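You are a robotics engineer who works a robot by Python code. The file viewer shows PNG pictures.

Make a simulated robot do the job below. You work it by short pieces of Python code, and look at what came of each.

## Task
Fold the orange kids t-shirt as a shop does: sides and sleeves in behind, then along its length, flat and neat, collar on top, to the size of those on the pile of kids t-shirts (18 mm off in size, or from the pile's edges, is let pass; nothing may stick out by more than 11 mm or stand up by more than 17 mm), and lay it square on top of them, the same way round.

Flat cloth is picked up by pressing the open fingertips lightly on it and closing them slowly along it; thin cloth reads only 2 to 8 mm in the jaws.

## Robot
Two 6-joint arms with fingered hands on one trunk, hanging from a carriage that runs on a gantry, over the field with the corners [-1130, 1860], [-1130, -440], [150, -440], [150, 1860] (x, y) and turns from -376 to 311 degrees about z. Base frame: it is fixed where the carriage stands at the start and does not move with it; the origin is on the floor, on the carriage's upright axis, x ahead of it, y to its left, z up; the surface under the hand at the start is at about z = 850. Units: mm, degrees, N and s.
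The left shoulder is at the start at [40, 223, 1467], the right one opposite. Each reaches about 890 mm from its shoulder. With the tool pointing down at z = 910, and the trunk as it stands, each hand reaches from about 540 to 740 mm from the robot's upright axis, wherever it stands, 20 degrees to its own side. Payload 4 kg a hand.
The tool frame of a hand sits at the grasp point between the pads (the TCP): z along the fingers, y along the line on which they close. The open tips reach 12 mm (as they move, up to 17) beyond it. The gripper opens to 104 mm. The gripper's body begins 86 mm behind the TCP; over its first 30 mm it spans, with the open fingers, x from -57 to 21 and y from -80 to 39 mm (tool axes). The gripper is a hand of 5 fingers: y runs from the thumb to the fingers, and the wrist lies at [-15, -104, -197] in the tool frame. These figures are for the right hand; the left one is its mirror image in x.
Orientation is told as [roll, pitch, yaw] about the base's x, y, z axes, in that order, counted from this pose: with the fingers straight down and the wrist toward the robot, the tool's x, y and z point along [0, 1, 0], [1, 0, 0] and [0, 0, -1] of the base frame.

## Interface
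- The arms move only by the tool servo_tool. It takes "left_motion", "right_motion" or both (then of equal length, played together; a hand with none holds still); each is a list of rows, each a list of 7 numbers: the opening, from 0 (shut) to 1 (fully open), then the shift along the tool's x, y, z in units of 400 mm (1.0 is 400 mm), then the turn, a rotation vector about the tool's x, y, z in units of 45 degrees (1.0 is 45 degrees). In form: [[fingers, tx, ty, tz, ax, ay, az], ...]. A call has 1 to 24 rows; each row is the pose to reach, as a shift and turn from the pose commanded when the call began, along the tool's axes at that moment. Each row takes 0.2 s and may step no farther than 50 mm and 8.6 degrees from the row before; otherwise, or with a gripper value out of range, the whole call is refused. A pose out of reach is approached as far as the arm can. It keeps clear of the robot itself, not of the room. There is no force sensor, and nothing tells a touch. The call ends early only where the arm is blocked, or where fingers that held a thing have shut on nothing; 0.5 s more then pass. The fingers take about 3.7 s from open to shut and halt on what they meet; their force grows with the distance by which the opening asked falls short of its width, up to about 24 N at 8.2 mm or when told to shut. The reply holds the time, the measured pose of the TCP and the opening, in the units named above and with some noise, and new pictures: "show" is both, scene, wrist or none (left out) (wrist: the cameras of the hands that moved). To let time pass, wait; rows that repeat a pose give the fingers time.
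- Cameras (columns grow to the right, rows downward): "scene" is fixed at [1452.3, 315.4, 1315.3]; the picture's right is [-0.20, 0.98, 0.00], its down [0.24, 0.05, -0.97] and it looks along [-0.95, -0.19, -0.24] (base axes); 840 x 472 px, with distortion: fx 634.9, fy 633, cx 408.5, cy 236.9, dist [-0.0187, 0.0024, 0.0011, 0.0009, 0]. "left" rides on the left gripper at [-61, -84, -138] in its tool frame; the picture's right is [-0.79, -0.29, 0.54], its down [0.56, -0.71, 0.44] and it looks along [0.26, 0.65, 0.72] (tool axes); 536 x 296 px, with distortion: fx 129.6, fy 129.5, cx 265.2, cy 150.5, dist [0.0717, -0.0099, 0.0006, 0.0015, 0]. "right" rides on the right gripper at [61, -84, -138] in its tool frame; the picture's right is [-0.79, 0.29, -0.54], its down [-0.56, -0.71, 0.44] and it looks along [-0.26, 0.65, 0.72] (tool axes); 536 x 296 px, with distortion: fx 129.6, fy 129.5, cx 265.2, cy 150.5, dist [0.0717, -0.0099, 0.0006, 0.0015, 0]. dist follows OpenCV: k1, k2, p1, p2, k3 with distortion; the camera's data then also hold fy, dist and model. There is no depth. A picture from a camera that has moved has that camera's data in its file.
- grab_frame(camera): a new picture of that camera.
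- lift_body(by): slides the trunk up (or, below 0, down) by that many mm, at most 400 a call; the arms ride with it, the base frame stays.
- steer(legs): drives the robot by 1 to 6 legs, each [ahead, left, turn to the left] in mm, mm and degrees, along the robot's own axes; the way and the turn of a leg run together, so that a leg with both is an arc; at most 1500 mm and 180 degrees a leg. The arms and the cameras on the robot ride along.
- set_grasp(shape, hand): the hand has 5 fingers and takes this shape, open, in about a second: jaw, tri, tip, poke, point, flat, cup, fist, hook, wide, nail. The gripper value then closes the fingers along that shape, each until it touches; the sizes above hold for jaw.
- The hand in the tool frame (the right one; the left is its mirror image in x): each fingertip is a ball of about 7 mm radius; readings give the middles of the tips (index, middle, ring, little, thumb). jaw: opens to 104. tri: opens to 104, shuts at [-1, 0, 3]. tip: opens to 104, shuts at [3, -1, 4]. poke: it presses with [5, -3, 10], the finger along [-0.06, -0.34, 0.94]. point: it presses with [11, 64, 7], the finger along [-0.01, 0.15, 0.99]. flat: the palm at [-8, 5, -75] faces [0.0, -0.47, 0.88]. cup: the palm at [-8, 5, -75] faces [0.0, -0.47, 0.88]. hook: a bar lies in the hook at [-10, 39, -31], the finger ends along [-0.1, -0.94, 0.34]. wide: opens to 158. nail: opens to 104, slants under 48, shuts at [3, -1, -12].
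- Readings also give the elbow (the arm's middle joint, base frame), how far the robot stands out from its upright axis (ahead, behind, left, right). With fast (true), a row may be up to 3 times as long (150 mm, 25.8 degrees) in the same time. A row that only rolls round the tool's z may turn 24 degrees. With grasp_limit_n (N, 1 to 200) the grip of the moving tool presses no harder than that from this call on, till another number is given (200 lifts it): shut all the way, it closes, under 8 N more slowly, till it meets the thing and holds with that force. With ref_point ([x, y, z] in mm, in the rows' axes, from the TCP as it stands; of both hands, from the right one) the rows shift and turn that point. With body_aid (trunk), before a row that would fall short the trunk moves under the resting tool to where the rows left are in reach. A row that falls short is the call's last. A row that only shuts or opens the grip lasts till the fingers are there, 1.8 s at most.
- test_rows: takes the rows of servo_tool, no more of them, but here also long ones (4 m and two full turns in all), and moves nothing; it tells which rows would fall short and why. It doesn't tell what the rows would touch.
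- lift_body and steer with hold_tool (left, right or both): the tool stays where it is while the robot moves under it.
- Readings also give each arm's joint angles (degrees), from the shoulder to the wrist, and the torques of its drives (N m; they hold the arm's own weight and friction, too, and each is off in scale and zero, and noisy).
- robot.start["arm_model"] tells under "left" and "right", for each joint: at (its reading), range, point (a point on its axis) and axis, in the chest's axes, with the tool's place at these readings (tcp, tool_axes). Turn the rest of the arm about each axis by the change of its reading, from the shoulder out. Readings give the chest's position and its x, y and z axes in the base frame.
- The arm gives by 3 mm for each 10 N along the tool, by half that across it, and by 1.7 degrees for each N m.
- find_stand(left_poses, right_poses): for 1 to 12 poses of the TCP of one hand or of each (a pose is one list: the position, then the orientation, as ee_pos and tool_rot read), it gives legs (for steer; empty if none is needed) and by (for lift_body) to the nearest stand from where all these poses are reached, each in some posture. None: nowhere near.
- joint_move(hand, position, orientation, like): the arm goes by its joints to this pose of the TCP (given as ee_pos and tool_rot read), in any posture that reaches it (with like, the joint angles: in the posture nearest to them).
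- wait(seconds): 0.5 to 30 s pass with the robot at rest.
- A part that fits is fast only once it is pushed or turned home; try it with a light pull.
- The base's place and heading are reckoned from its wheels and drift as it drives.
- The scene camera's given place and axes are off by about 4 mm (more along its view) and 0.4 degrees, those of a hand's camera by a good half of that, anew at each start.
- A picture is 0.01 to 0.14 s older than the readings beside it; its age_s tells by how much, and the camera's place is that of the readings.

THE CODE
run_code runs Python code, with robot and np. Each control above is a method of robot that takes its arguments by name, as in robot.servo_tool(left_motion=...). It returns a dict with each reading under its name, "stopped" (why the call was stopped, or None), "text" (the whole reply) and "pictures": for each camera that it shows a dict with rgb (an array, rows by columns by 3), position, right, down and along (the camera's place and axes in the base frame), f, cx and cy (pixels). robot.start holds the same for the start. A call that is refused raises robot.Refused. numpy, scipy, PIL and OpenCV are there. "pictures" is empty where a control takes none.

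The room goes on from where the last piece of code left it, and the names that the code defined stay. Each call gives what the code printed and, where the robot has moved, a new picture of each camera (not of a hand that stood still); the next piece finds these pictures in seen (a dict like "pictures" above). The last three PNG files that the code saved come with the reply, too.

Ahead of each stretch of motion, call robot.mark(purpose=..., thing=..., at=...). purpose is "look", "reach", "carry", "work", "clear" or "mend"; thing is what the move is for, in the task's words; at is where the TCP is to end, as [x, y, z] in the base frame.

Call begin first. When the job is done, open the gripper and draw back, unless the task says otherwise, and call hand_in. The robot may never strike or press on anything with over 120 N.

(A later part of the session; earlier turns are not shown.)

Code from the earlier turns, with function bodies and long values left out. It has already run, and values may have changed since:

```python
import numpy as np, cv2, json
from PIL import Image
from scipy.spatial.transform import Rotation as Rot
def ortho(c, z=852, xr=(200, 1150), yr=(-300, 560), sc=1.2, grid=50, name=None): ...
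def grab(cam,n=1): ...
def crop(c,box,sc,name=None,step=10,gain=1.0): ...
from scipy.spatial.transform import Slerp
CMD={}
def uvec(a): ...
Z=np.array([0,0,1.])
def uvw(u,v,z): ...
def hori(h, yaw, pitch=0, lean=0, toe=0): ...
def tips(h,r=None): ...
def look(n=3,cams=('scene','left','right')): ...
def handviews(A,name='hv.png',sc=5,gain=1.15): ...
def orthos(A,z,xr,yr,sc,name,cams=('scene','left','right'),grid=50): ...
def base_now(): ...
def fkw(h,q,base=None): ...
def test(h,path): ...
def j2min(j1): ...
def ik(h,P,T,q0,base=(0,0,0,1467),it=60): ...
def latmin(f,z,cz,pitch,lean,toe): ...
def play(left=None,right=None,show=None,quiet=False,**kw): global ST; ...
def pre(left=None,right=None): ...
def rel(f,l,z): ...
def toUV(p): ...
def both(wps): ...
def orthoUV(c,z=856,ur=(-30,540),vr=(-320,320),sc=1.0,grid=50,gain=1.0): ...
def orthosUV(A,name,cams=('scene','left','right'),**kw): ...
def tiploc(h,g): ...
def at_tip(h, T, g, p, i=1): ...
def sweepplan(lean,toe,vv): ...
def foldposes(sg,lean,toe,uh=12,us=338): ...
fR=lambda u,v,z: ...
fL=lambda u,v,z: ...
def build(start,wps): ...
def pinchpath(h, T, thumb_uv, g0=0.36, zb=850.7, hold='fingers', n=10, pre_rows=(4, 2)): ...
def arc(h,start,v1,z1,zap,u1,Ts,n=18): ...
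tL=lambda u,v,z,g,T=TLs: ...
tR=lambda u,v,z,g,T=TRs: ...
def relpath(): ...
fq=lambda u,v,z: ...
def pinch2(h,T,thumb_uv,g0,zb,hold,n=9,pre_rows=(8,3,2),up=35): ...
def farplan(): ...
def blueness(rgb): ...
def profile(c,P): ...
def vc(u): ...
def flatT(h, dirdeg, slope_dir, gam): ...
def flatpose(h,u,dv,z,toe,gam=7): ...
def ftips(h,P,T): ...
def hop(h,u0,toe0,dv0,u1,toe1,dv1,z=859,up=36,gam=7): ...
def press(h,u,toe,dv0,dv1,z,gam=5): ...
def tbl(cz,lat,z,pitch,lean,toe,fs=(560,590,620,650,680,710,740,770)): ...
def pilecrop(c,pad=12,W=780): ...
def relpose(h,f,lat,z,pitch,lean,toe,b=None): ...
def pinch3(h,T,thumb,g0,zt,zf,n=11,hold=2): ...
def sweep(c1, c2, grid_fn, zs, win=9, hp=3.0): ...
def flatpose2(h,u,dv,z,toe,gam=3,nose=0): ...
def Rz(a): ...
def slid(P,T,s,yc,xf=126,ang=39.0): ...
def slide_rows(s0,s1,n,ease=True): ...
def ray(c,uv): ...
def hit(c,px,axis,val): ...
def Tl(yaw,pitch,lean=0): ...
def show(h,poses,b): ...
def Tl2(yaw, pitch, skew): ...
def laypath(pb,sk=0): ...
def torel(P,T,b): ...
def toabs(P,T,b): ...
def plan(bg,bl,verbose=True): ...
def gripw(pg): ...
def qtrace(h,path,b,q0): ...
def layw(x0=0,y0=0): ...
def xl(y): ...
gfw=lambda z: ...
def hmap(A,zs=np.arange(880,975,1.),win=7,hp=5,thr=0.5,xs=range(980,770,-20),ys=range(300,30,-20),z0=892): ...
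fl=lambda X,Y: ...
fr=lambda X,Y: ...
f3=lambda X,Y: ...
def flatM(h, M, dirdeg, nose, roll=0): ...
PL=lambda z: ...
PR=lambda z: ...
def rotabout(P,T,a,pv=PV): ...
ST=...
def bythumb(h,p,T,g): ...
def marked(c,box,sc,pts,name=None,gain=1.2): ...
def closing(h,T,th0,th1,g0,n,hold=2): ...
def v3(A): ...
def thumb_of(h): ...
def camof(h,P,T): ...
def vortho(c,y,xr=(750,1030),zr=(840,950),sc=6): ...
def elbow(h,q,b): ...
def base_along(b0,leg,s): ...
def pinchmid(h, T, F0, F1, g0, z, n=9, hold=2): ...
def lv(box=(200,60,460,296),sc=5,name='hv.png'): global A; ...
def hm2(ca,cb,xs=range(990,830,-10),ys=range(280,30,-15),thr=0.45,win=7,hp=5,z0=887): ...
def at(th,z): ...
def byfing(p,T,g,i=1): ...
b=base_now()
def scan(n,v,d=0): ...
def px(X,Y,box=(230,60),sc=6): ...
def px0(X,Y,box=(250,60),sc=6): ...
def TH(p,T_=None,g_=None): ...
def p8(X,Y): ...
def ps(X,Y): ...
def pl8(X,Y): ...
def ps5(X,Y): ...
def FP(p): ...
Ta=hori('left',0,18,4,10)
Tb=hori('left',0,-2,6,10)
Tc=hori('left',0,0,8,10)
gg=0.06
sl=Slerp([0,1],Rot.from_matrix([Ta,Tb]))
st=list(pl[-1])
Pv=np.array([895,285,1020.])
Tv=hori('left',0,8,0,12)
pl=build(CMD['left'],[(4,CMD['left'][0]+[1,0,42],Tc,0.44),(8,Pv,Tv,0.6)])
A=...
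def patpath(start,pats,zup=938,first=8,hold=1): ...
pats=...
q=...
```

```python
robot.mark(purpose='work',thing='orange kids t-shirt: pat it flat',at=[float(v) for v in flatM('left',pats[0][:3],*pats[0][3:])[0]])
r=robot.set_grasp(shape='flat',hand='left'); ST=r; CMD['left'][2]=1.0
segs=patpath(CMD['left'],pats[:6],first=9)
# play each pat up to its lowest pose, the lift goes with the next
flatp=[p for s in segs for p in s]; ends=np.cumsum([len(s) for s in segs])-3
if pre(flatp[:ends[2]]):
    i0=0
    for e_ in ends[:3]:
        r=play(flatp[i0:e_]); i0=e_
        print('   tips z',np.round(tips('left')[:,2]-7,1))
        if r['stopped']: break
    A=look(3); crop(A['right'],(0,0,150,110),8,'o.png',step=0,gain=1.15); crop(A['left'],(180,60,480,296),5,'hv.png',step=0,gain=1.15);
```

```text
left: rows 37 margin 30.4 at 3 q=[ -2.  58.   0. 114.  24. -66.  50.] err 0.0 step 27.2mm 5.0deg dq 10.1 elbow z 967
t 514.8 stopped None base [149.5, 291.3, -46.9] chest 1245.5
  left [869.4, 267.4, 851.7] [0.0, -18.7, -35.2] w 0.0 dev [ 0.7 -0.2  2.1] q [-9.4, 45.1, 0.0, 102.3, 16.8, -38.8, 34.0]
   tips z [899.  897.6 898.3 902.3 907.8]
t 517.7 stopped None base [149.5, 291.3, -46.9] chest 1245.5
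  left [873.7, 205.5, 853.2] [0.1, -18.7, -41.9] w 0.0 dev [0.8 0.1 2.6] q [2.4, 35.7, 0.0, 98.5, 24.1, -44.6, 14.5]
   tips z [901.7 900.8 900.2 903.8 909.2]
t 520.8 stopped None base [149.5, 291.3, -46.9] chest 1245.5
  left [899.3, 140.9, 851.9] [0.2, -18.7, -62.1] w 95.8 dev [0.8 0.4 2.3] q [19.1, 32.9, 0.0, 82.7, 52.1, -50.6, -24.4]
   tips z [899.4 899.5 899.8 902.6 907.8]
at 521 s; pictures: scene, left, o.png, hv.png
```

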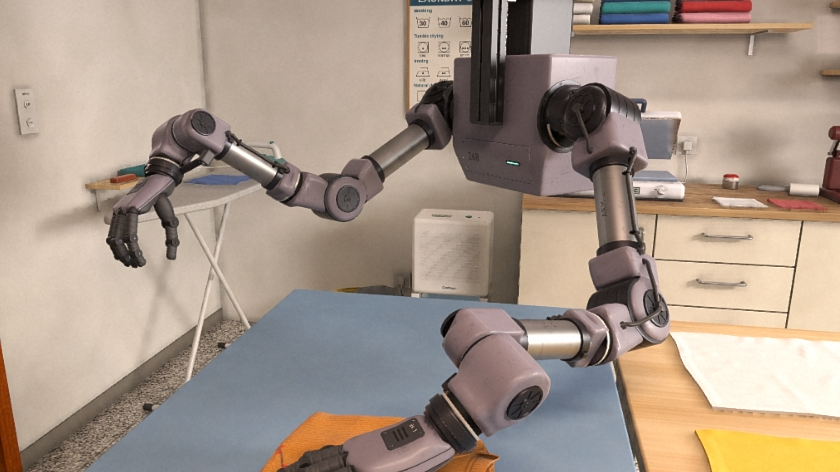

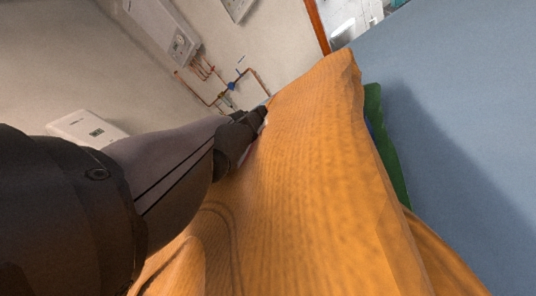

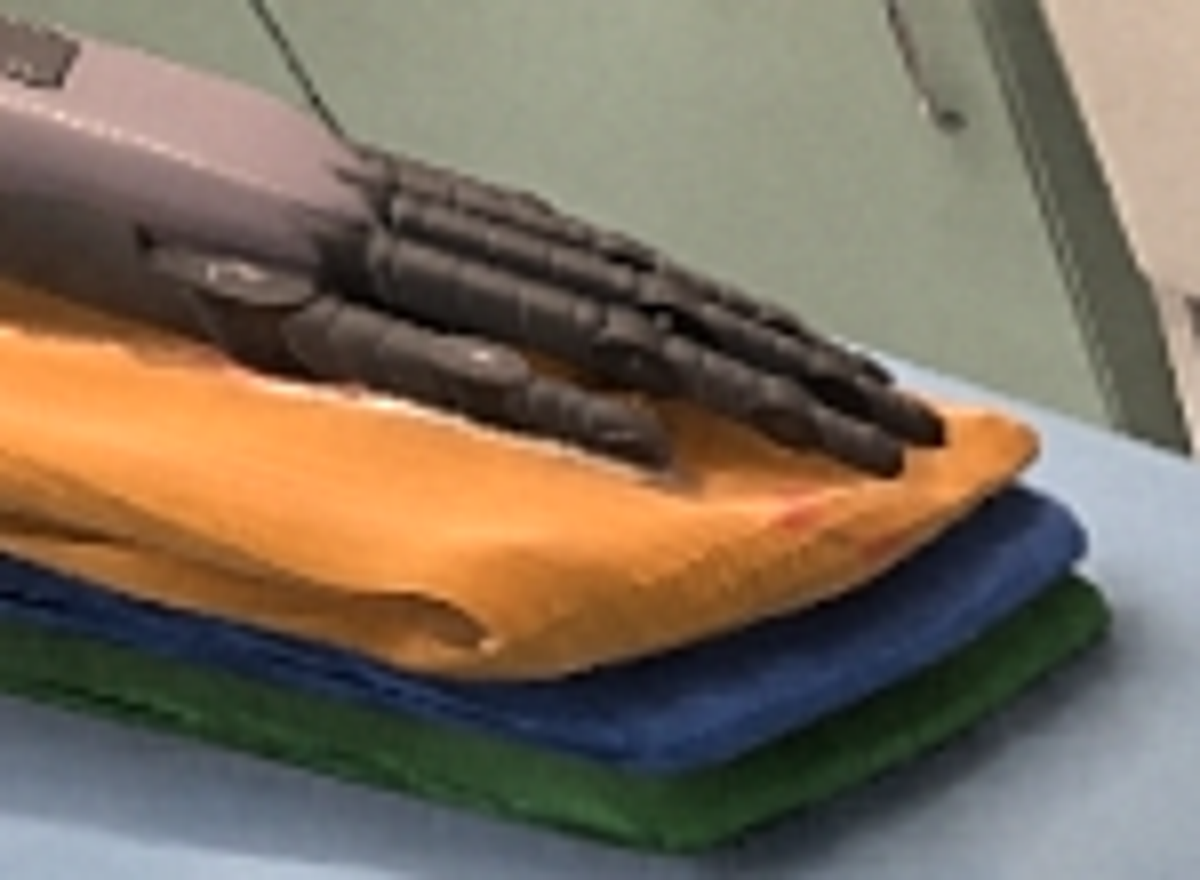

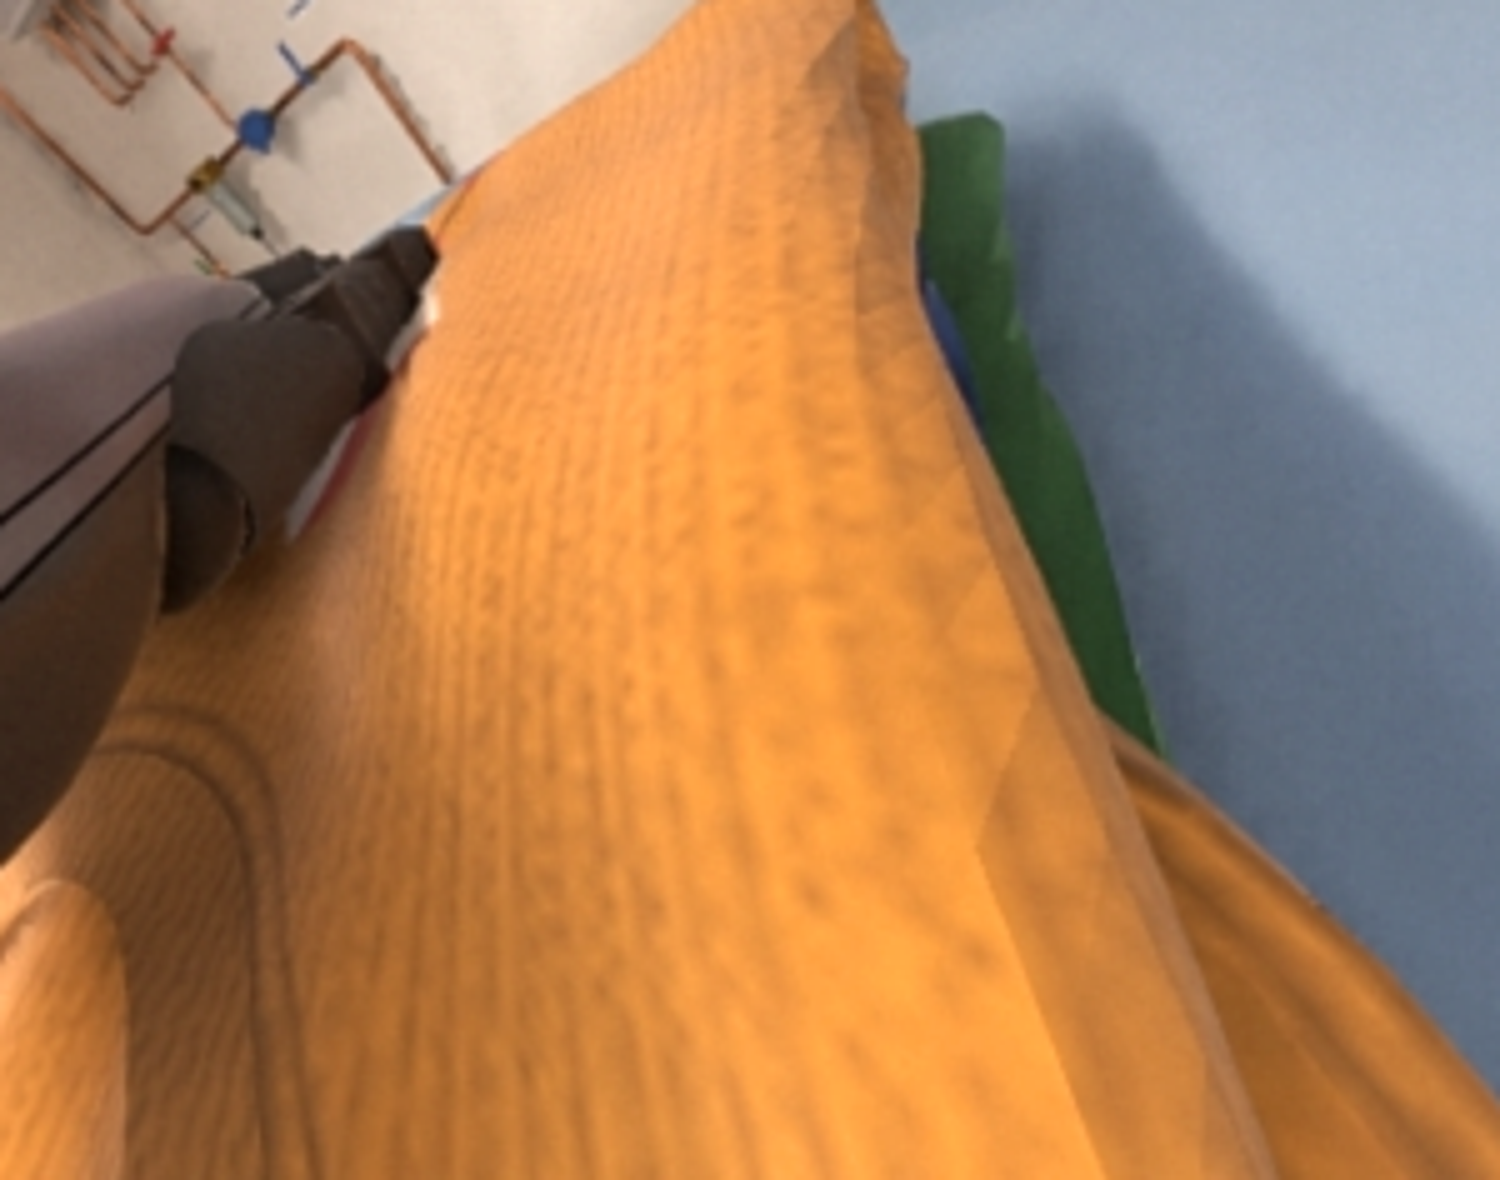

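```python
Pd=CMD['left'][0].copy(); T_=CMD['left'][1]
up=[(Pd+Z*8,T_,1.0),(Pd+Z*26,T_,1.0),(Pd+Z*44,T_,1.0)]
pats2=[(884,50,893,-75,10,0),(820,60,893,-78,10,0),(820,132,894,-70,10,0)]
segs=patpath(up[-1],pats2,first=4)
flatp=up+[p for s in segs for p in s]; ends=3+np.cumsum([len(s) for s in segs])-3
if pre(flatp[:ends[2]]):
    i0=0; ims=[]
    for e_ in ends:
        r=play(flatp[i0:e_]); i0=e_
        print('   tips z',np.round(tips('left')[:,2]-7,1))
        ims.append(crop(grab('right',2),(0,0,150,110),4,step=0,gain=1.15))
        if r['stopped']: break
    o=Image.new('RGB',(600*3,440))
    for i,m in enumerate(ims): o.paste(m,(600*i,0))
    o.save('o.png')
```

```text
left: rows 34 margin 28.1 at 28 q=[-16.  62.   0. 116.  58. -32.  -0.] err 0.0 step 29.8mm 3.3deg dq 10.6 elbow z 979
t 523.6 stopped None base [149.5, 291.3, -46.9] chest 1245.5
  left [849.7, 138.7, 850.0] [-0.2, -18.3, -74.9] w 95.8 dev [0.2 0.2 1.4] q [15.3, 35.6, 0.0, 88.2, 64.2, -55.8, -34.6]
   tips z [897.  895.5 896.1 899.9 905.2]
t 526.4 stopped None base [149.5, 291.3, -46.9] chest 1245.5
  left [790.5, 150.1, 850.6] [-0.1, -18.6, -78.0] w 95.8 dev [ 0.3 -0.1  2. ] q [4.4, 38.7, 0.0, 101.6, 64.4, -52.8, -29.2]
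   tips z [898.  896.6 898.8 900.9 906. ]
t 529.3 stopped None base [149.5, 291.3, -46.9] chest 1245.5
  left [778.3, 217.0, 852.2] [0.4, -18.8, -70.2] w 95.8 dev [ 0.4 -0.2  2.6] q [-13.9, 53.0, 0.0, 111.3, 59.5, -34.0, -11.0]
   tips z [899.8 899.6 902.  903.2 907.4]
at 529 s; pictures: scene, left, o.png
```

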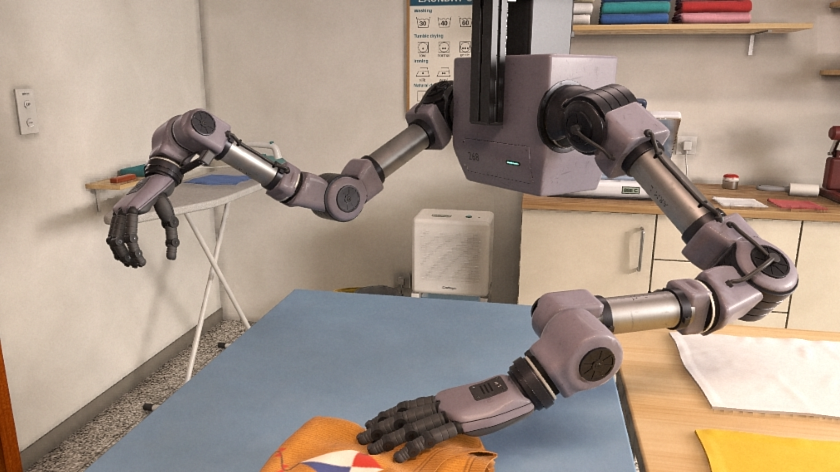

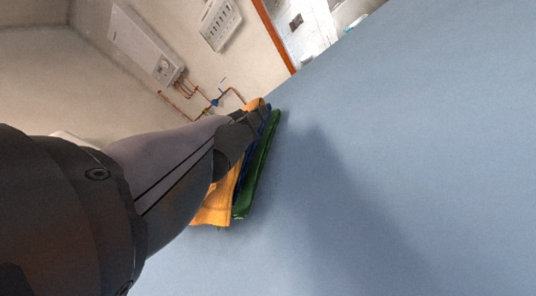

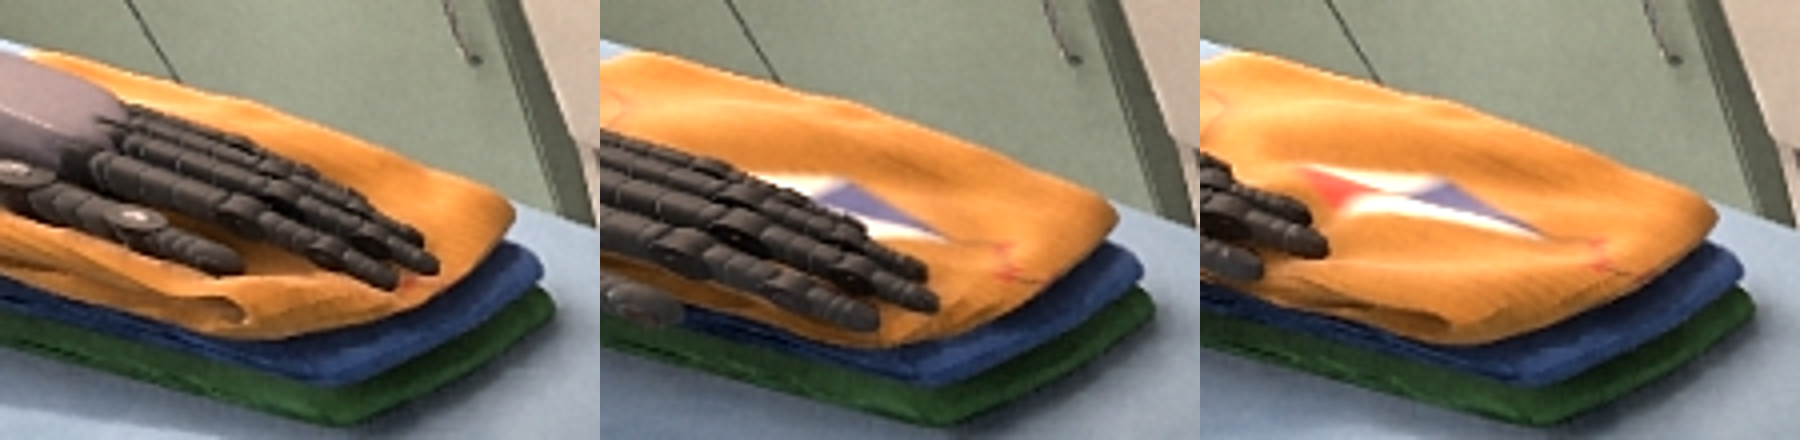

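```python
Pd=CMD['left'][0].copy(); T_=CMD['left'][1]
up=[(Pd+Z*8,T_,1.0),(Pd+Z*26,T_,1.0),(Pd+Z*48,T_,1.0)]
Pv=np.array([895,285,1020.]); Tv=hori('left',0,8,0,12)
pl=up+build(up[-1],[(11,Pv,Tv,1.0)])
robot.mark(purpose='look',thing='orange kids t-shirt: check its size and flatness',at=[float(v) for v in Pv])
if pre(pl):
    r=play(pl)
    A0=A; A=look(4); V1=A
    crop(A['scene'],(240,370,540,472),5,'s.png',step=0,gain=1.1)
    crop(A['right'],(0,0,150,110),8,'hv.png',step=0,gain=1.15)
    ortho(A['left'],z=912,xr=(750,1020),yr=(0,320),sc=4,grid=25,name='o.png')
```

```text
left: rows 14 margin 26.2 at 5 q=[-19.  68.   0. 118.  37. -35.  34.] err 0.5 step 22.0mm 5.3deg dq 11.6 elbow z 1042
left hand would fall short row 9 (row 9: the arm can't take that pose from this posture; short by 12.0 mm and 3.0 degrees; another posture of the arm reaches the last pose; with body_aid the robot looks for a place from which the rows are in reach)
at 529 s; pictures: scene
```

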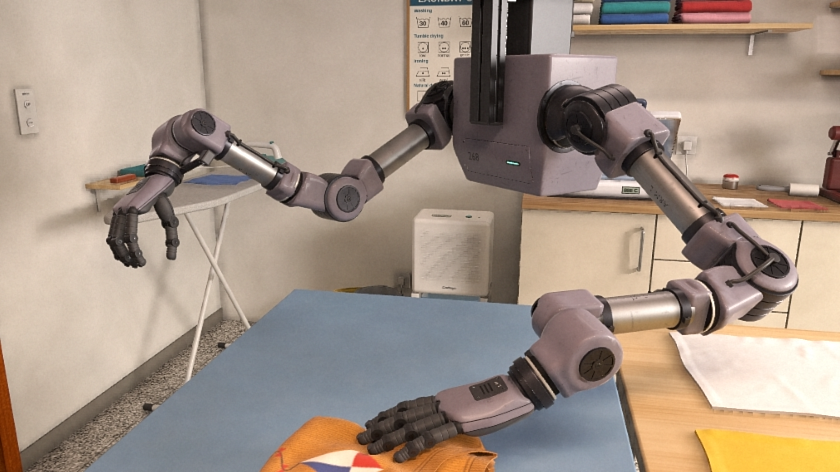

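```python
pl=up+build(up[-1],[(7,[850,225,950],hori('left',0,12,0,30),1.0),(6,Pv,Tv,1.0)])
print([round(ftips('left',p[0],p[1])[:,2].min()-7) for p in pl])
if pre(pl):
    r=play(pl)
    A0=A; A=look(4); V1=A
    crop(A['scene'],(240,370,540,472),5,'s.png',step=0,gain=1.1)
    crop(A['right'],(0,0,150,110),8,'hv.png',step=0,gain=1.15)
    ortho(A['left'],z=912,xr=(750,1020),yr=(0,320),sc=4,grid=25,name='o.png')
```

```text
[902, 920, 942, 946, 950, 956, 962, 969, 976, 984, 994, 1006, 1019, 1031, 1041, 1047]
left: rows 16 margin 26.7 at 4 q=[-14.  58.   0. 117.  42. -40.  18.] err 0.0 step 22.0mm 5.8deg dq 10.1 elbow z 995
t 533.1 stopped None base [149.5, 291.3, -46.9] chest 1245.5
  left [895.0, 286.0, 1020.9] [-0.1, -8.0, -12.2] w 0.0 dev [-0.   1.   0.9] q [12.8, 53.5, 0.0, 111.7, 24.8, -85.4, 47.5]
at 533 s; pictures: scene, left, s.png, hv.png, o.png
```

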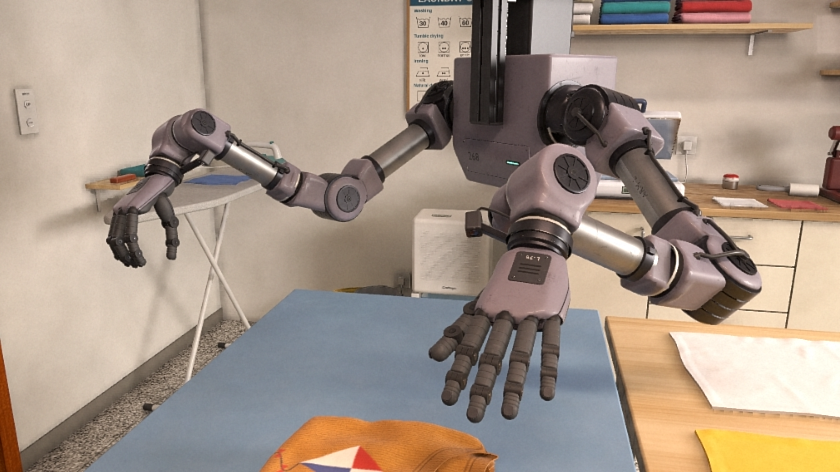

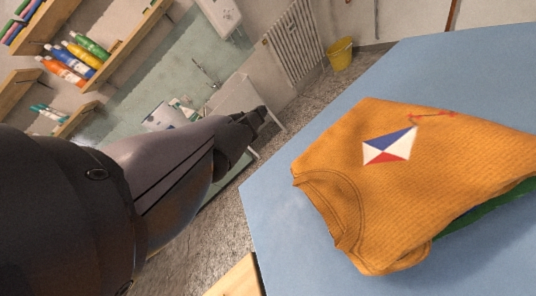

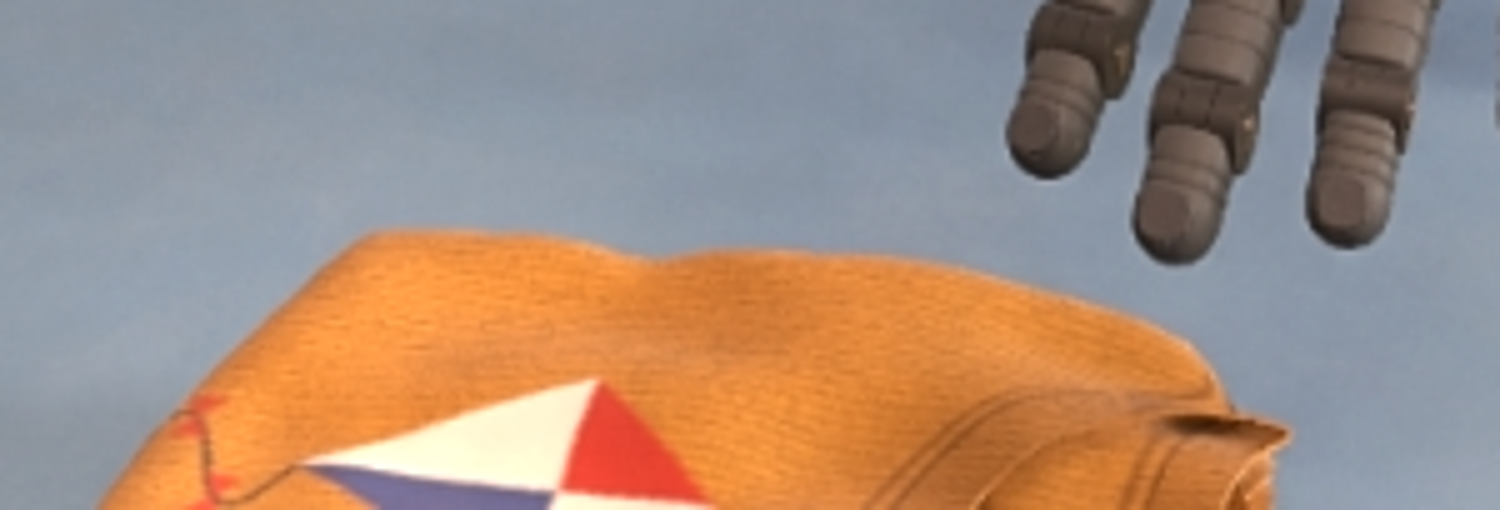

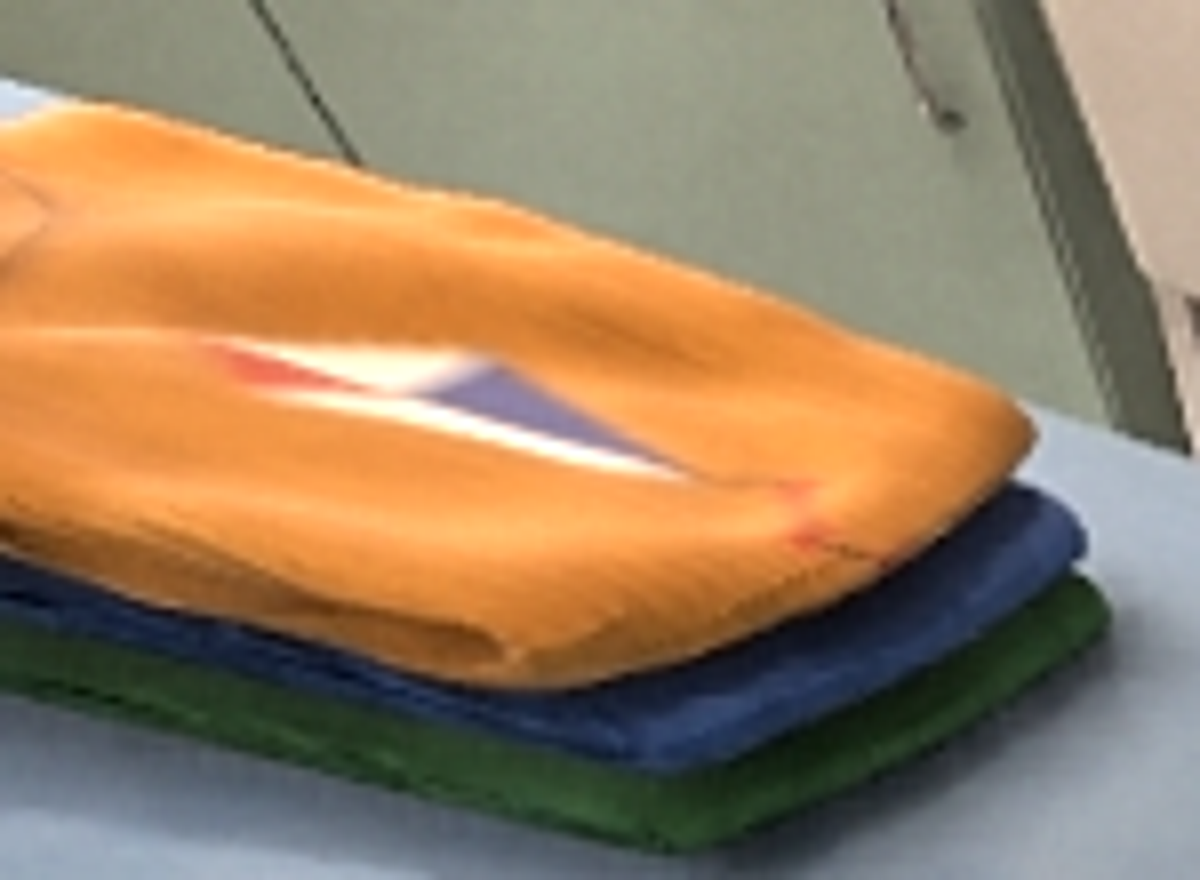

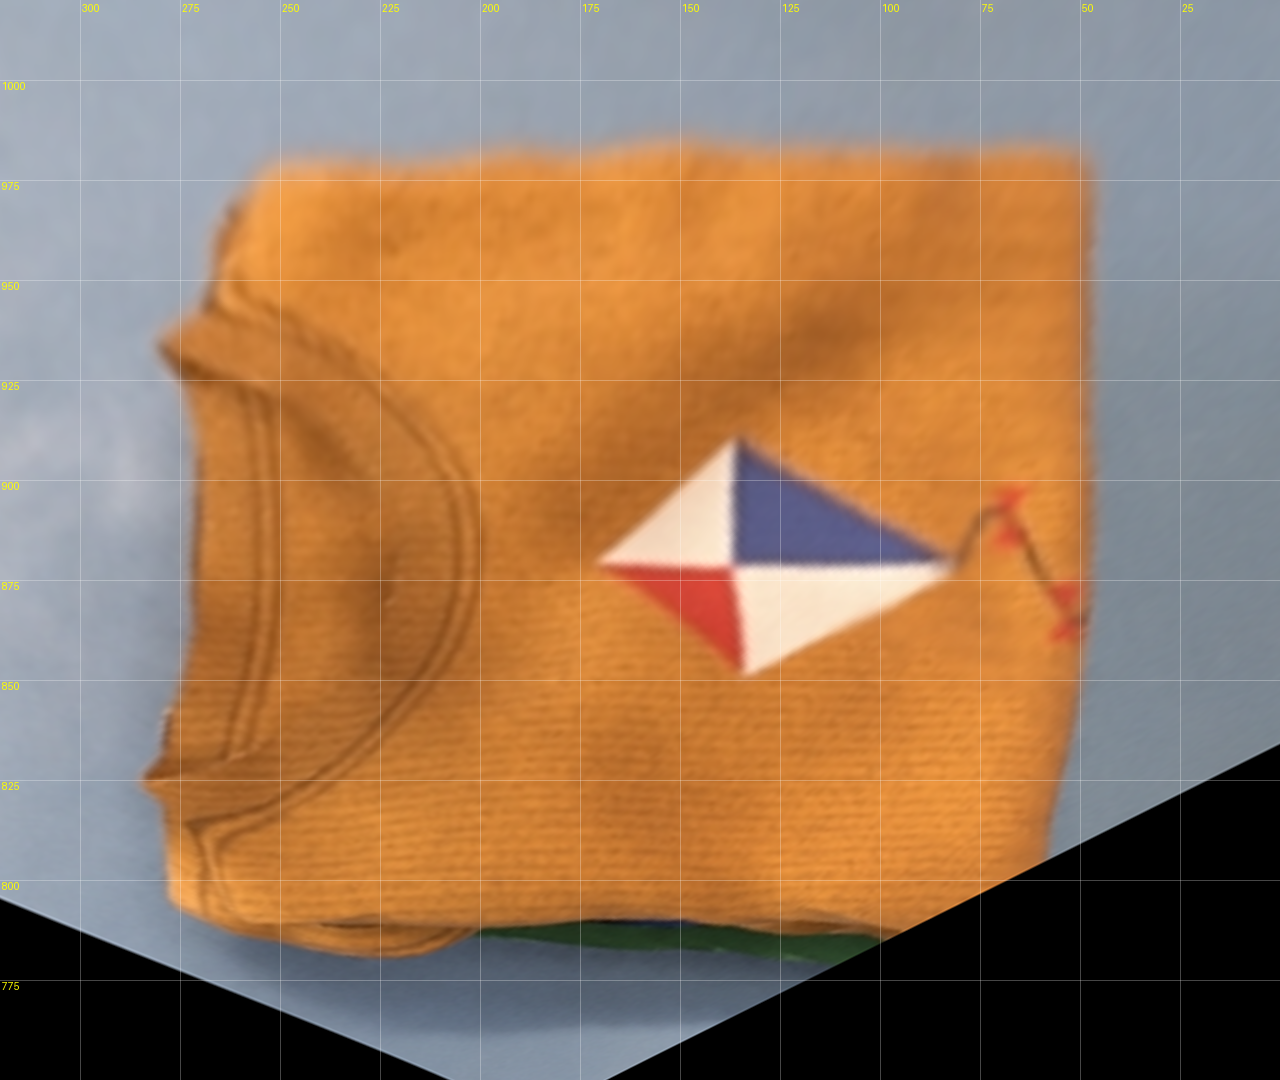

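```python
print('left+scene'); Hm,Sc=hm2(V1['left'],V1['scene'],xs=range(880,780,-10),ys=range(280,40,-15),thr=0.4)
print('left+right'); Hm2,Sc2=hm2(V1['left'],V1['right'],xs=range(980,780,-15),ys=range(280,40,-15),thr=0.4)
# near edge from the scene silhouette, x from the top view
for X,Y,x in ((372,234,790),(450,230,790),(550,236,793),(650,260,795),(750,250,795),(850,255,795),(950,267,794),(1050,292,793),(1150,325,792),(1190,345,792)):
    print(np.round(hit(V1['scene'],ps5(X,Y),0,x)),end=' ')
print()
def pr8(X,Y): return (X/8-.5,Y/8-.5)
for X,Y in ((100,100),(200,118),(350,163),(480,195),(600,232),(750,285),(850,335),(950,368),(1000,390)):
    print([np.round(hit(V1['right'],pr8(X,Y),0,x)[1:]-[0,887]).tolist() for x in (960,975)])
```

```text
left+scene
y     280  265  250  235  220  205  190  175  160  145  130  115  100   85   70   55
880      .    .    .    .    .    .    .   25   26    .    .   17   16   14   58   51
870      .    .    .    .    .    .    .    .    .   24   30   17   23   23   53   22
860      .    .    .    .    .    .    .    .   30   32   30   29   25   24   24   23
850      .    .    .    .    .    .    .    .    .   32   31   30   27    .   41   24
840     71    .    .    .    .    .    .    .    .   31   31   30    .    .   34   28
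830     71    .    .    .    .    .    .    .    .    .    .    .    .    .    .    .
820      .    .    .    .    .    .    .    .    .    .    .    .    .    .    .    .
810      .    .    .    .    .    .    .    .    .    .    .    .    .    .    .    .
800      .    .    .   60    .    .    .    .    .    .    .    .    .    .    .    .
790      .    .   29    .    .    .    .    .    5    .    .    .    .    .    .    .
left+right
y     280  265  250  235  220  205  190  175  160  145  130  115  100   85   70   55
980      .    .    .    4    .   21   17    .    .   40    1    1    .   34   34   21
965      .    .    .    .   38   38   37   40   42   42   42   42   40   38    .   20
950      .    .    .   -3    .   52    .   41   42   42    .    .    .    .    .    .
935      .    .    .    .    .    .    .    .    .   54    .   39    .    .    .    .
920      .    .    .   18    .    .    .    .    .   29    .    .    .   27    .    .
905      .    .    .   19    .   43    .   28   29   28   25    .    .    .    .   24
890      .    .    .    .    .    .    .   29   29   27   26   29   29    .    .    .
875      .    .    .    .    .    .    .    .   29   17   28   29   29   28    .    .
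860      .    .    .    .    .    .    .    .    .    .   34   32   29   27    .   11
845      .    .    .    .    .    .    .    .    .    .   34   33   31   60    .    .
830      .    .    .    .    .    .    .    .    .    .    .    .    .    .    .    .
815      .    .    .    .    .    .    .    .    .    .    .    .    .   73   63   60
800      .    .    .    .    .    .    .    .    .    .   13    .   44   65   64   61
785      .    .    .    .    .    .    .    .    .    .   13    .    .    .    9    .
[790.  64. 913.] [790.  84. 916.] [793. 110. 920.] [795. 136. 917.] [795. 160. 923.] [795. 184. 924.] [794. 208. 923.] [793. 232. 919.] [792. 255. 912.] [792. 264. 908.] 
[[232.0, 44.0], [247.0, 36.0]]
[[210.0, 47.0], [224.0, 40.0]]
[[181.0, 47.0], [194.0, 40.0]]
[[153.0, 50.0], [165.0, 43.0]]
[[128.0, 50.0], [139.0, 43.0]]
[[96.0, 49.0], [106.0, 42.0]]
[[75.0, 44.0], [85.0, 37.0]]
[[51.0, 44.0], [60.0, 37.0]]
[[39.0, 42.0], [48.0, 35.0]]
at 533 s; pictures: none, as the robot has not moved
```

```python
Pv2=np.array([1000,255,1005.]); Tv2=hori('left',0,0,0,18)
robot.mark(purpose='reach',thing='orange kids t-shirt: far side, to pat it flat',at=[float(v) for v in Pv2])
pl=build(CMD['left'],[(6,Pv2,Tv2,1.0)])
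if pre(pl):
    r=play(pl)
    A=look(5); V2=A
    Hm,Sc=hm2(V1['left'],V2['left'],xs=range(990,800,-10),ys=range(280,30,-15))
    ortho(A['left'],z=915,xr=(750,1020),yr=(0,320),sc=4,grid=25,name='o.png')
    crop(A['left'],(270,80,536,296),6,'hv.png',step=0,gain=1.15)
    print(A['left']['position'])
```

```text
left: rows 6 margin 28.4 at 1 q=[ 23.  46.   0. 101.  23. -87.  35.] err 0.0 step 22.8mm 1.7deg dq 8.0 elbow z 1038
t 534.8 stopped None base [149.5, 291.3, -46.9] chest 1245.5
  left [1000.1, 255.1, 1004.4] [-0.2, 0.2, -18.0] w 0.0 dev [ 0.1  0.1 -0.6] q [44.1, 36.9, 0.0, 71.3, 19.6, -82.8, 14.6]
y     280  265  250  235  220  205  190  175  160  145  130  115  100   85   70   55   40
990      5   10    8    .   12    .   25    .    .   26    .   21   21   21   28   27   24
980      9   18   11    .   13    .    .    .    .    .    .    .    .   21   30   27   25
970     22   21   18    .   15    .    .    .    .    .    .    .    .    .    .   28   23
960     18   20   21   28   28    .   32    .   36   35    .    .    .    .    .   27   13
950     17   19   20   22   27    .    .    .   37   37   37    .    .    .    .   25   15
940     15   18   20   22   23    .    .    .    .   37   36   30   25    .    .   25   17
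930     15   17   20   21   22    .    .   34    .   35   35   30   23   24    .   24   18
920     14   16   17   21   22   25    .    .   33   24   22   22   22   23    .   22   19
910      1   14   14   19   23   25   31   32   25   24   21   21   22   22   21   21   16
900     -4    9   13   19   24   25   28   25   24   23   21   21   21   21   20   20    .
890      .    .   13   21   24   24   25   23   23   22   21   21   21   22   20    .    .
880      .    .    .    .   17   23   23   23   23   22   21   21   22   21    .    .    .
870      .    .    .    .    .   23   22   23   23   22   21   22   21    .    .    .    .
860      .    .    .    .    .    .    .    .   24   24   20   52    .    .    .    .    .
850      .    .    .    .    .    .    .    .    .    .   49   51   51    .    .    .    .
840      .    .    .    .    .    .    .    .    .    .   49   50    .    .    .    .    .
830      .    .    .    .    .    .    .    .    .    .   48    .    .    .    .    .    .
820      .    .    .    .    .    .    .    .    .    .    .    .    .    .    .    .    .
810      .    .    .    .    .    .    .    .    .    .    .    .    .    .    .    .    .
[ 902.8  222.8 1142.1]
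at 535 s; pictures: scene, left, o.png, hv.png
```

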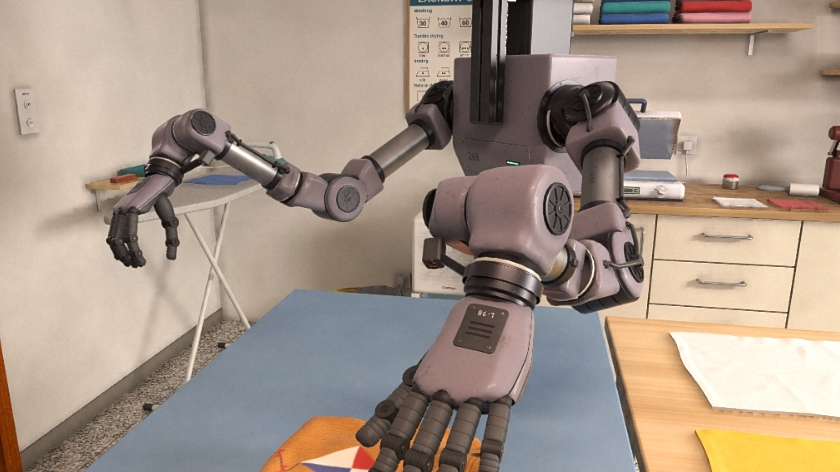

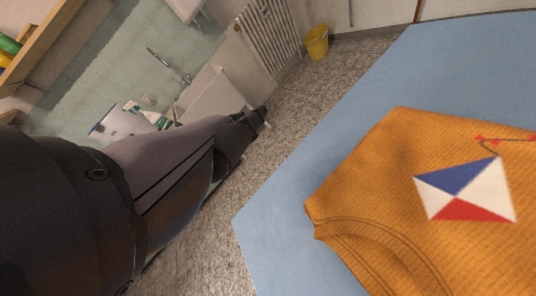

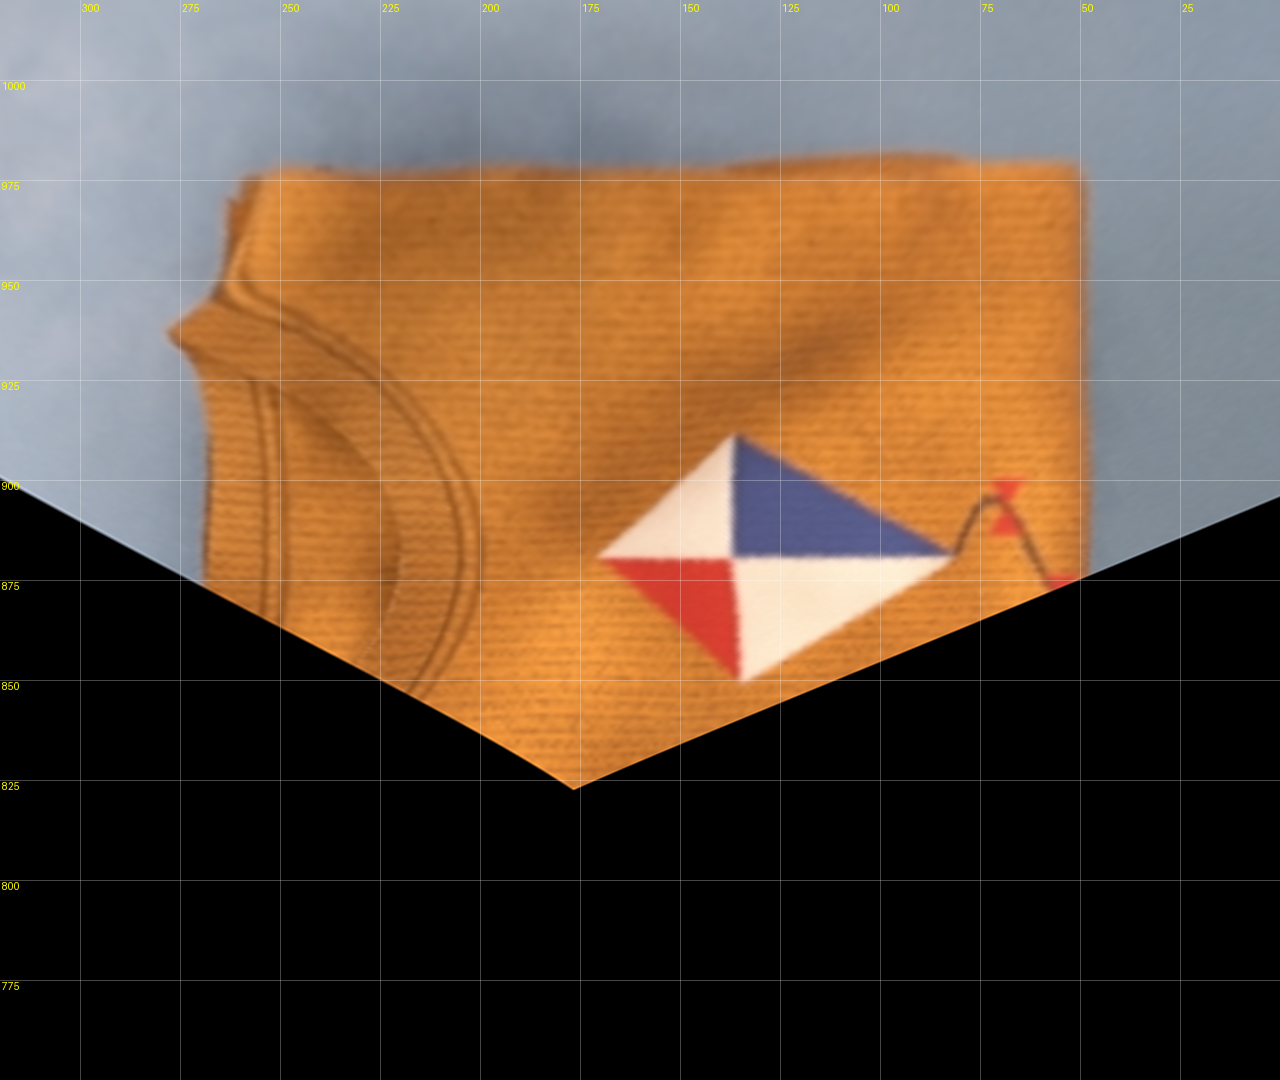

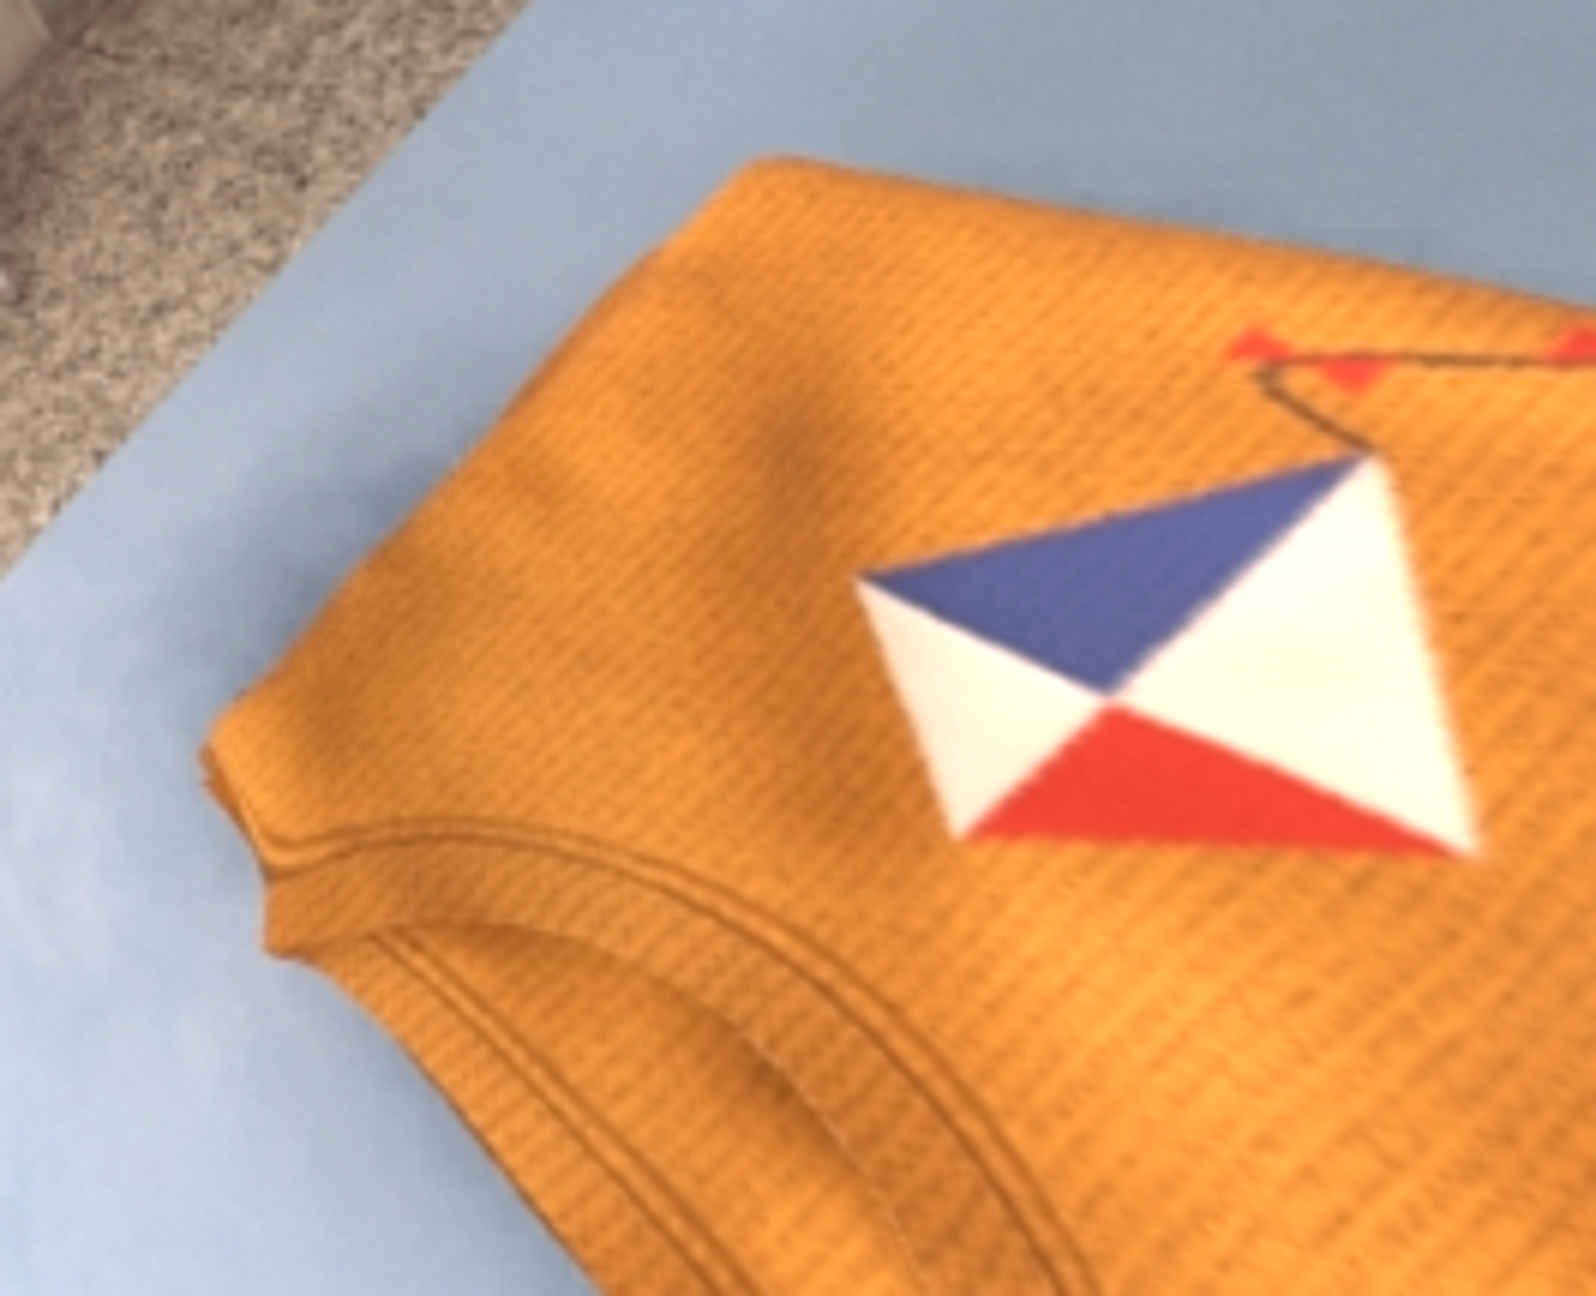

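```python
q=np.array(ST['left_joint angles'])
for dd in (-12,-20,-28):
  for nose in (3,6):
    for M in ((974,178,890),(976,130,890),(976,88,890)):
        P_,T_=flatM('left',M,dd,nose); q1,e,mg=ik('left',P_,T_,q,b)
        cam=P_+T_@np.array([-61,-84,-138.]); wr=P_+T_@np.array([15,-104,-197.])
        print(dd,nose,M,np.round(q1),round(e,1),round(mg,1),'elbow',np.round(elbow('left',q1,b)),'cam',np.round(cam),'wrist',np.round(wr))
```

```text
-12 3 (974, 178, 890) [  9.  17.   0.  87. -26. -47.  50.] 0.0 27.7 elbow [464. 420. 924.] cam [742. 154. 924.] wrist [716. 238. 969.]
-12 3 (976, 130, 890) [ 15.  11.   0.  80. -31. -46.  49.] 0.0 22.0 elbow [464. 370. 927.] cam [744. 106. 924.] wrist [718. 190. 969.]
-12 3 (976, 88, 890) [ 20.   7.   0.  73. -37. -45.  51.] 0.0 18.7 elbow [466. 331. 936.] cam [744.  64. 924.] wrist [718. 148. 969.]
-12 6 (974, 178, 890) [ 10.  17.   0.  89. -22. -52.  46.] 0.0 28.1 elbow [469. 418. 926.] cam [744. 154. 935.] wrist [720. 237. 983.]
-12 6 (976, 130, 890) [ 16.  11.   0.  82. -27. -51.  45.] 0.0 22.3 elbow [468. 367. 929.] cam [746. 106. 935.] wrist [722. 189. 983.]
-12 6 (976, 88, 890) [ 21.   7.   0.  75. -32. -49.  46.] 0.0 19.1 elbow [469. 328. 938.] cam [746.  64. 935.] wrist [722. 147. 983.]
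-20 3 (974, 178, 890) [  5.  22.   0.  90. -15. -42.  42.] 0.0 33.0 elbow [472. 456. 931.] cam [741. 187. 924.] wrist [726. 273. 969.]
-20 3 (976, 130, 890) [ 12.  15.   0.  84. -19. -42.  39.] 0.0 26.4 elbow [471. 402. 928.] cam [743. 139. 924.] wrist [728. 225. 969.]
-20 3 (976, 88, 890) [ 17.  10.   0.  78. -24. -42.  39.] 0.0 21.9 elbow [471. 359. 932.] cam [743.  97. 924.] wrist [728. 183. 969.]
-20 6 (974, 178, 890) [  6.  23.   0.  92. -10. -47.  39.] 0.0 33.6 elbow [477. 455. 933.] cam [743. 186. 935.] wrist [730. 272. 983.]
-20 6 (976, 130, 890) [ 13.  16.   0.  86. -15. -47.  36.] 0.0 26.8 elbow [476. 400. 930.] cam [745. 138. 935.] wrist [732. 224. 983.]
-20 6 (976, 88, 890) [ 18.  11.   0.  80. -20. -46.  36.] 0.0 22.3 elbow [475. 357. 934.] cam [745.  96. 935.] wrist [732. 182. 983.]
-28 3 (974, 178, 890) [  3.  28.   0.  92.  -2. -37.  34.] 0.0 38.8 elbow [484. 489. 943.] cam [744. 219. 924.] wrist [742. 307. 969.]
-28 3 (976, 130, 890) [ 10.  21.   0.  87.  -5. -39.  29.] 0.0 31.6 elbow [482. 433. 933.] cam [746. 171. 924.] wrist [744. 259. 969.]
-28 3 (976, 88, 890) [ 15.  15.   0.  82. -10. -39.  27.] 0.0 26.1 elbow [481. 388. 933.] cam [746. 129. 924.] wrist [744. 217. 969.]
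-28 6 (974, 178, 890) [  3.  29.   0.  93.   2. -42.  32.] 0.0 39.6 elbow [490. 489. 946.] cam [746. 218. 935.] wrist [746. 305. 983.]
-28 6 (976, 130, 890) [ 11.  21.   0.  89.  -2. -44.  27.] 0.0 32.1 elbow [488. 432. 936.] cam [748. 170. 935.] wrist [748. 257. 983.]
-28 6 (976, 88, 890) [ 16.  15.   0.  84.  -7. -44.  25.] 0.0 26.6 elbow [486. 386. 935.] cam [748. 128. 935.] wrist [748. 215. 983.]
at 535 s; pictures: none, as the robot has not moved
```

```python
def sil(c,us=range(20,126,8),x=955):
    im=c['rgb'].astype(float); s=(im[...,0]-im[...,2])
    out=[]
    for u in us:
        col=s[:90,u-1:u+2].mean(1); k=np.argmax(col>85)
        v=k-1+(85-col[k-1])/(col[k]-col[k-1])
        p=hit(c,(u,v),0,x); out.append((round(p[1]),round(p[2]-887,1)))
    return out
S0=sil(V2['right']); print('y ',[s[0] for s in S0]); print('h0',[float(s[1]) for s in S0])
def press(M,dd,nose,n,hold=3,zup=938,roll=0):
    Pd,T_=flatM('left',M,dd,nose,roll); Pu=Pd+Z*(zup-M[2])
    seg=build(CMD['left'],[(n,Pu,T_,1.0),(2,Pd+Z*14,T_,1.0),(3,Pd,T_,1.0)])+[(Pd,T_,1.0)]*hold
    up=[(Pd+Z*9,T_,1.0),(Pd+Z*(zup-M[2])*0.6,T_,1.0),(Pu,T_,1.0)]
    return seg,up
seg,up=press((975,130,890),-20,4,9,hold=2)
robot.mark(purpose='work',thing='orange kids t-shirt: press it flat',at=[float(v) for v in seg[-1][0]])
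if pre(seg+up):
    r=play(seg); print('   tips z',np.round(tips('left')[:,2]-7,1))
    cpress=grab('right',2)
    r=play(up,quiet=True)
    c1=grab('right',4); print('h1',[float(s[1]) for s in sil(c1)])
    o=Image.new('RGB',(1800,660)); o.paste(crop(cpress,(0,0,150,110),6,step=0,gain=1.15),(0,0)); o.paste(crop(c1,(0,0,150,110),6,step=0,gain=1.15),(900,0)); o.save('o.png')
```

```text
y  [216, 203, 190, 177, 164, 149, 136, 123, 109, 96, 82, 68, 53, 38]
h0 [44.5, 44.4, 44.6, 45.8, 46.8, 50.0, 50.0, 50.0, 49.9, 49.5, 48.3, 46.2, 46.1, 42.5]
left: rows 19 margin 26.5 at 13 q=[ 12.  15.   0.  85. -18. -44.  38.] err 0.0 step 27.0mm 2.7deg dq 5.8 elbow z 928
t 538.4 stopped None base [149.5, 291.3, -46.9] chest 1245.5
  left [889.8, 150.7, 841.7] [0.0, -25.2, -20.0] w 0.0 dev [1.5 0.2 5.7] q [11.9, 15.6, 0.0, 85.7, -18.6, -43.6, 38.9]
   tips z [899.6 898.1 897.7 898.5 901.1]
h1 [1.4, 2.4, 11.9, 15.9, 15.2, 24.1, 30.0, 45.0, 46.2, 47.3, 47.7, 48.2, 47.2, 42.6]
at 540 s; pictures: scene, left, o.png
```

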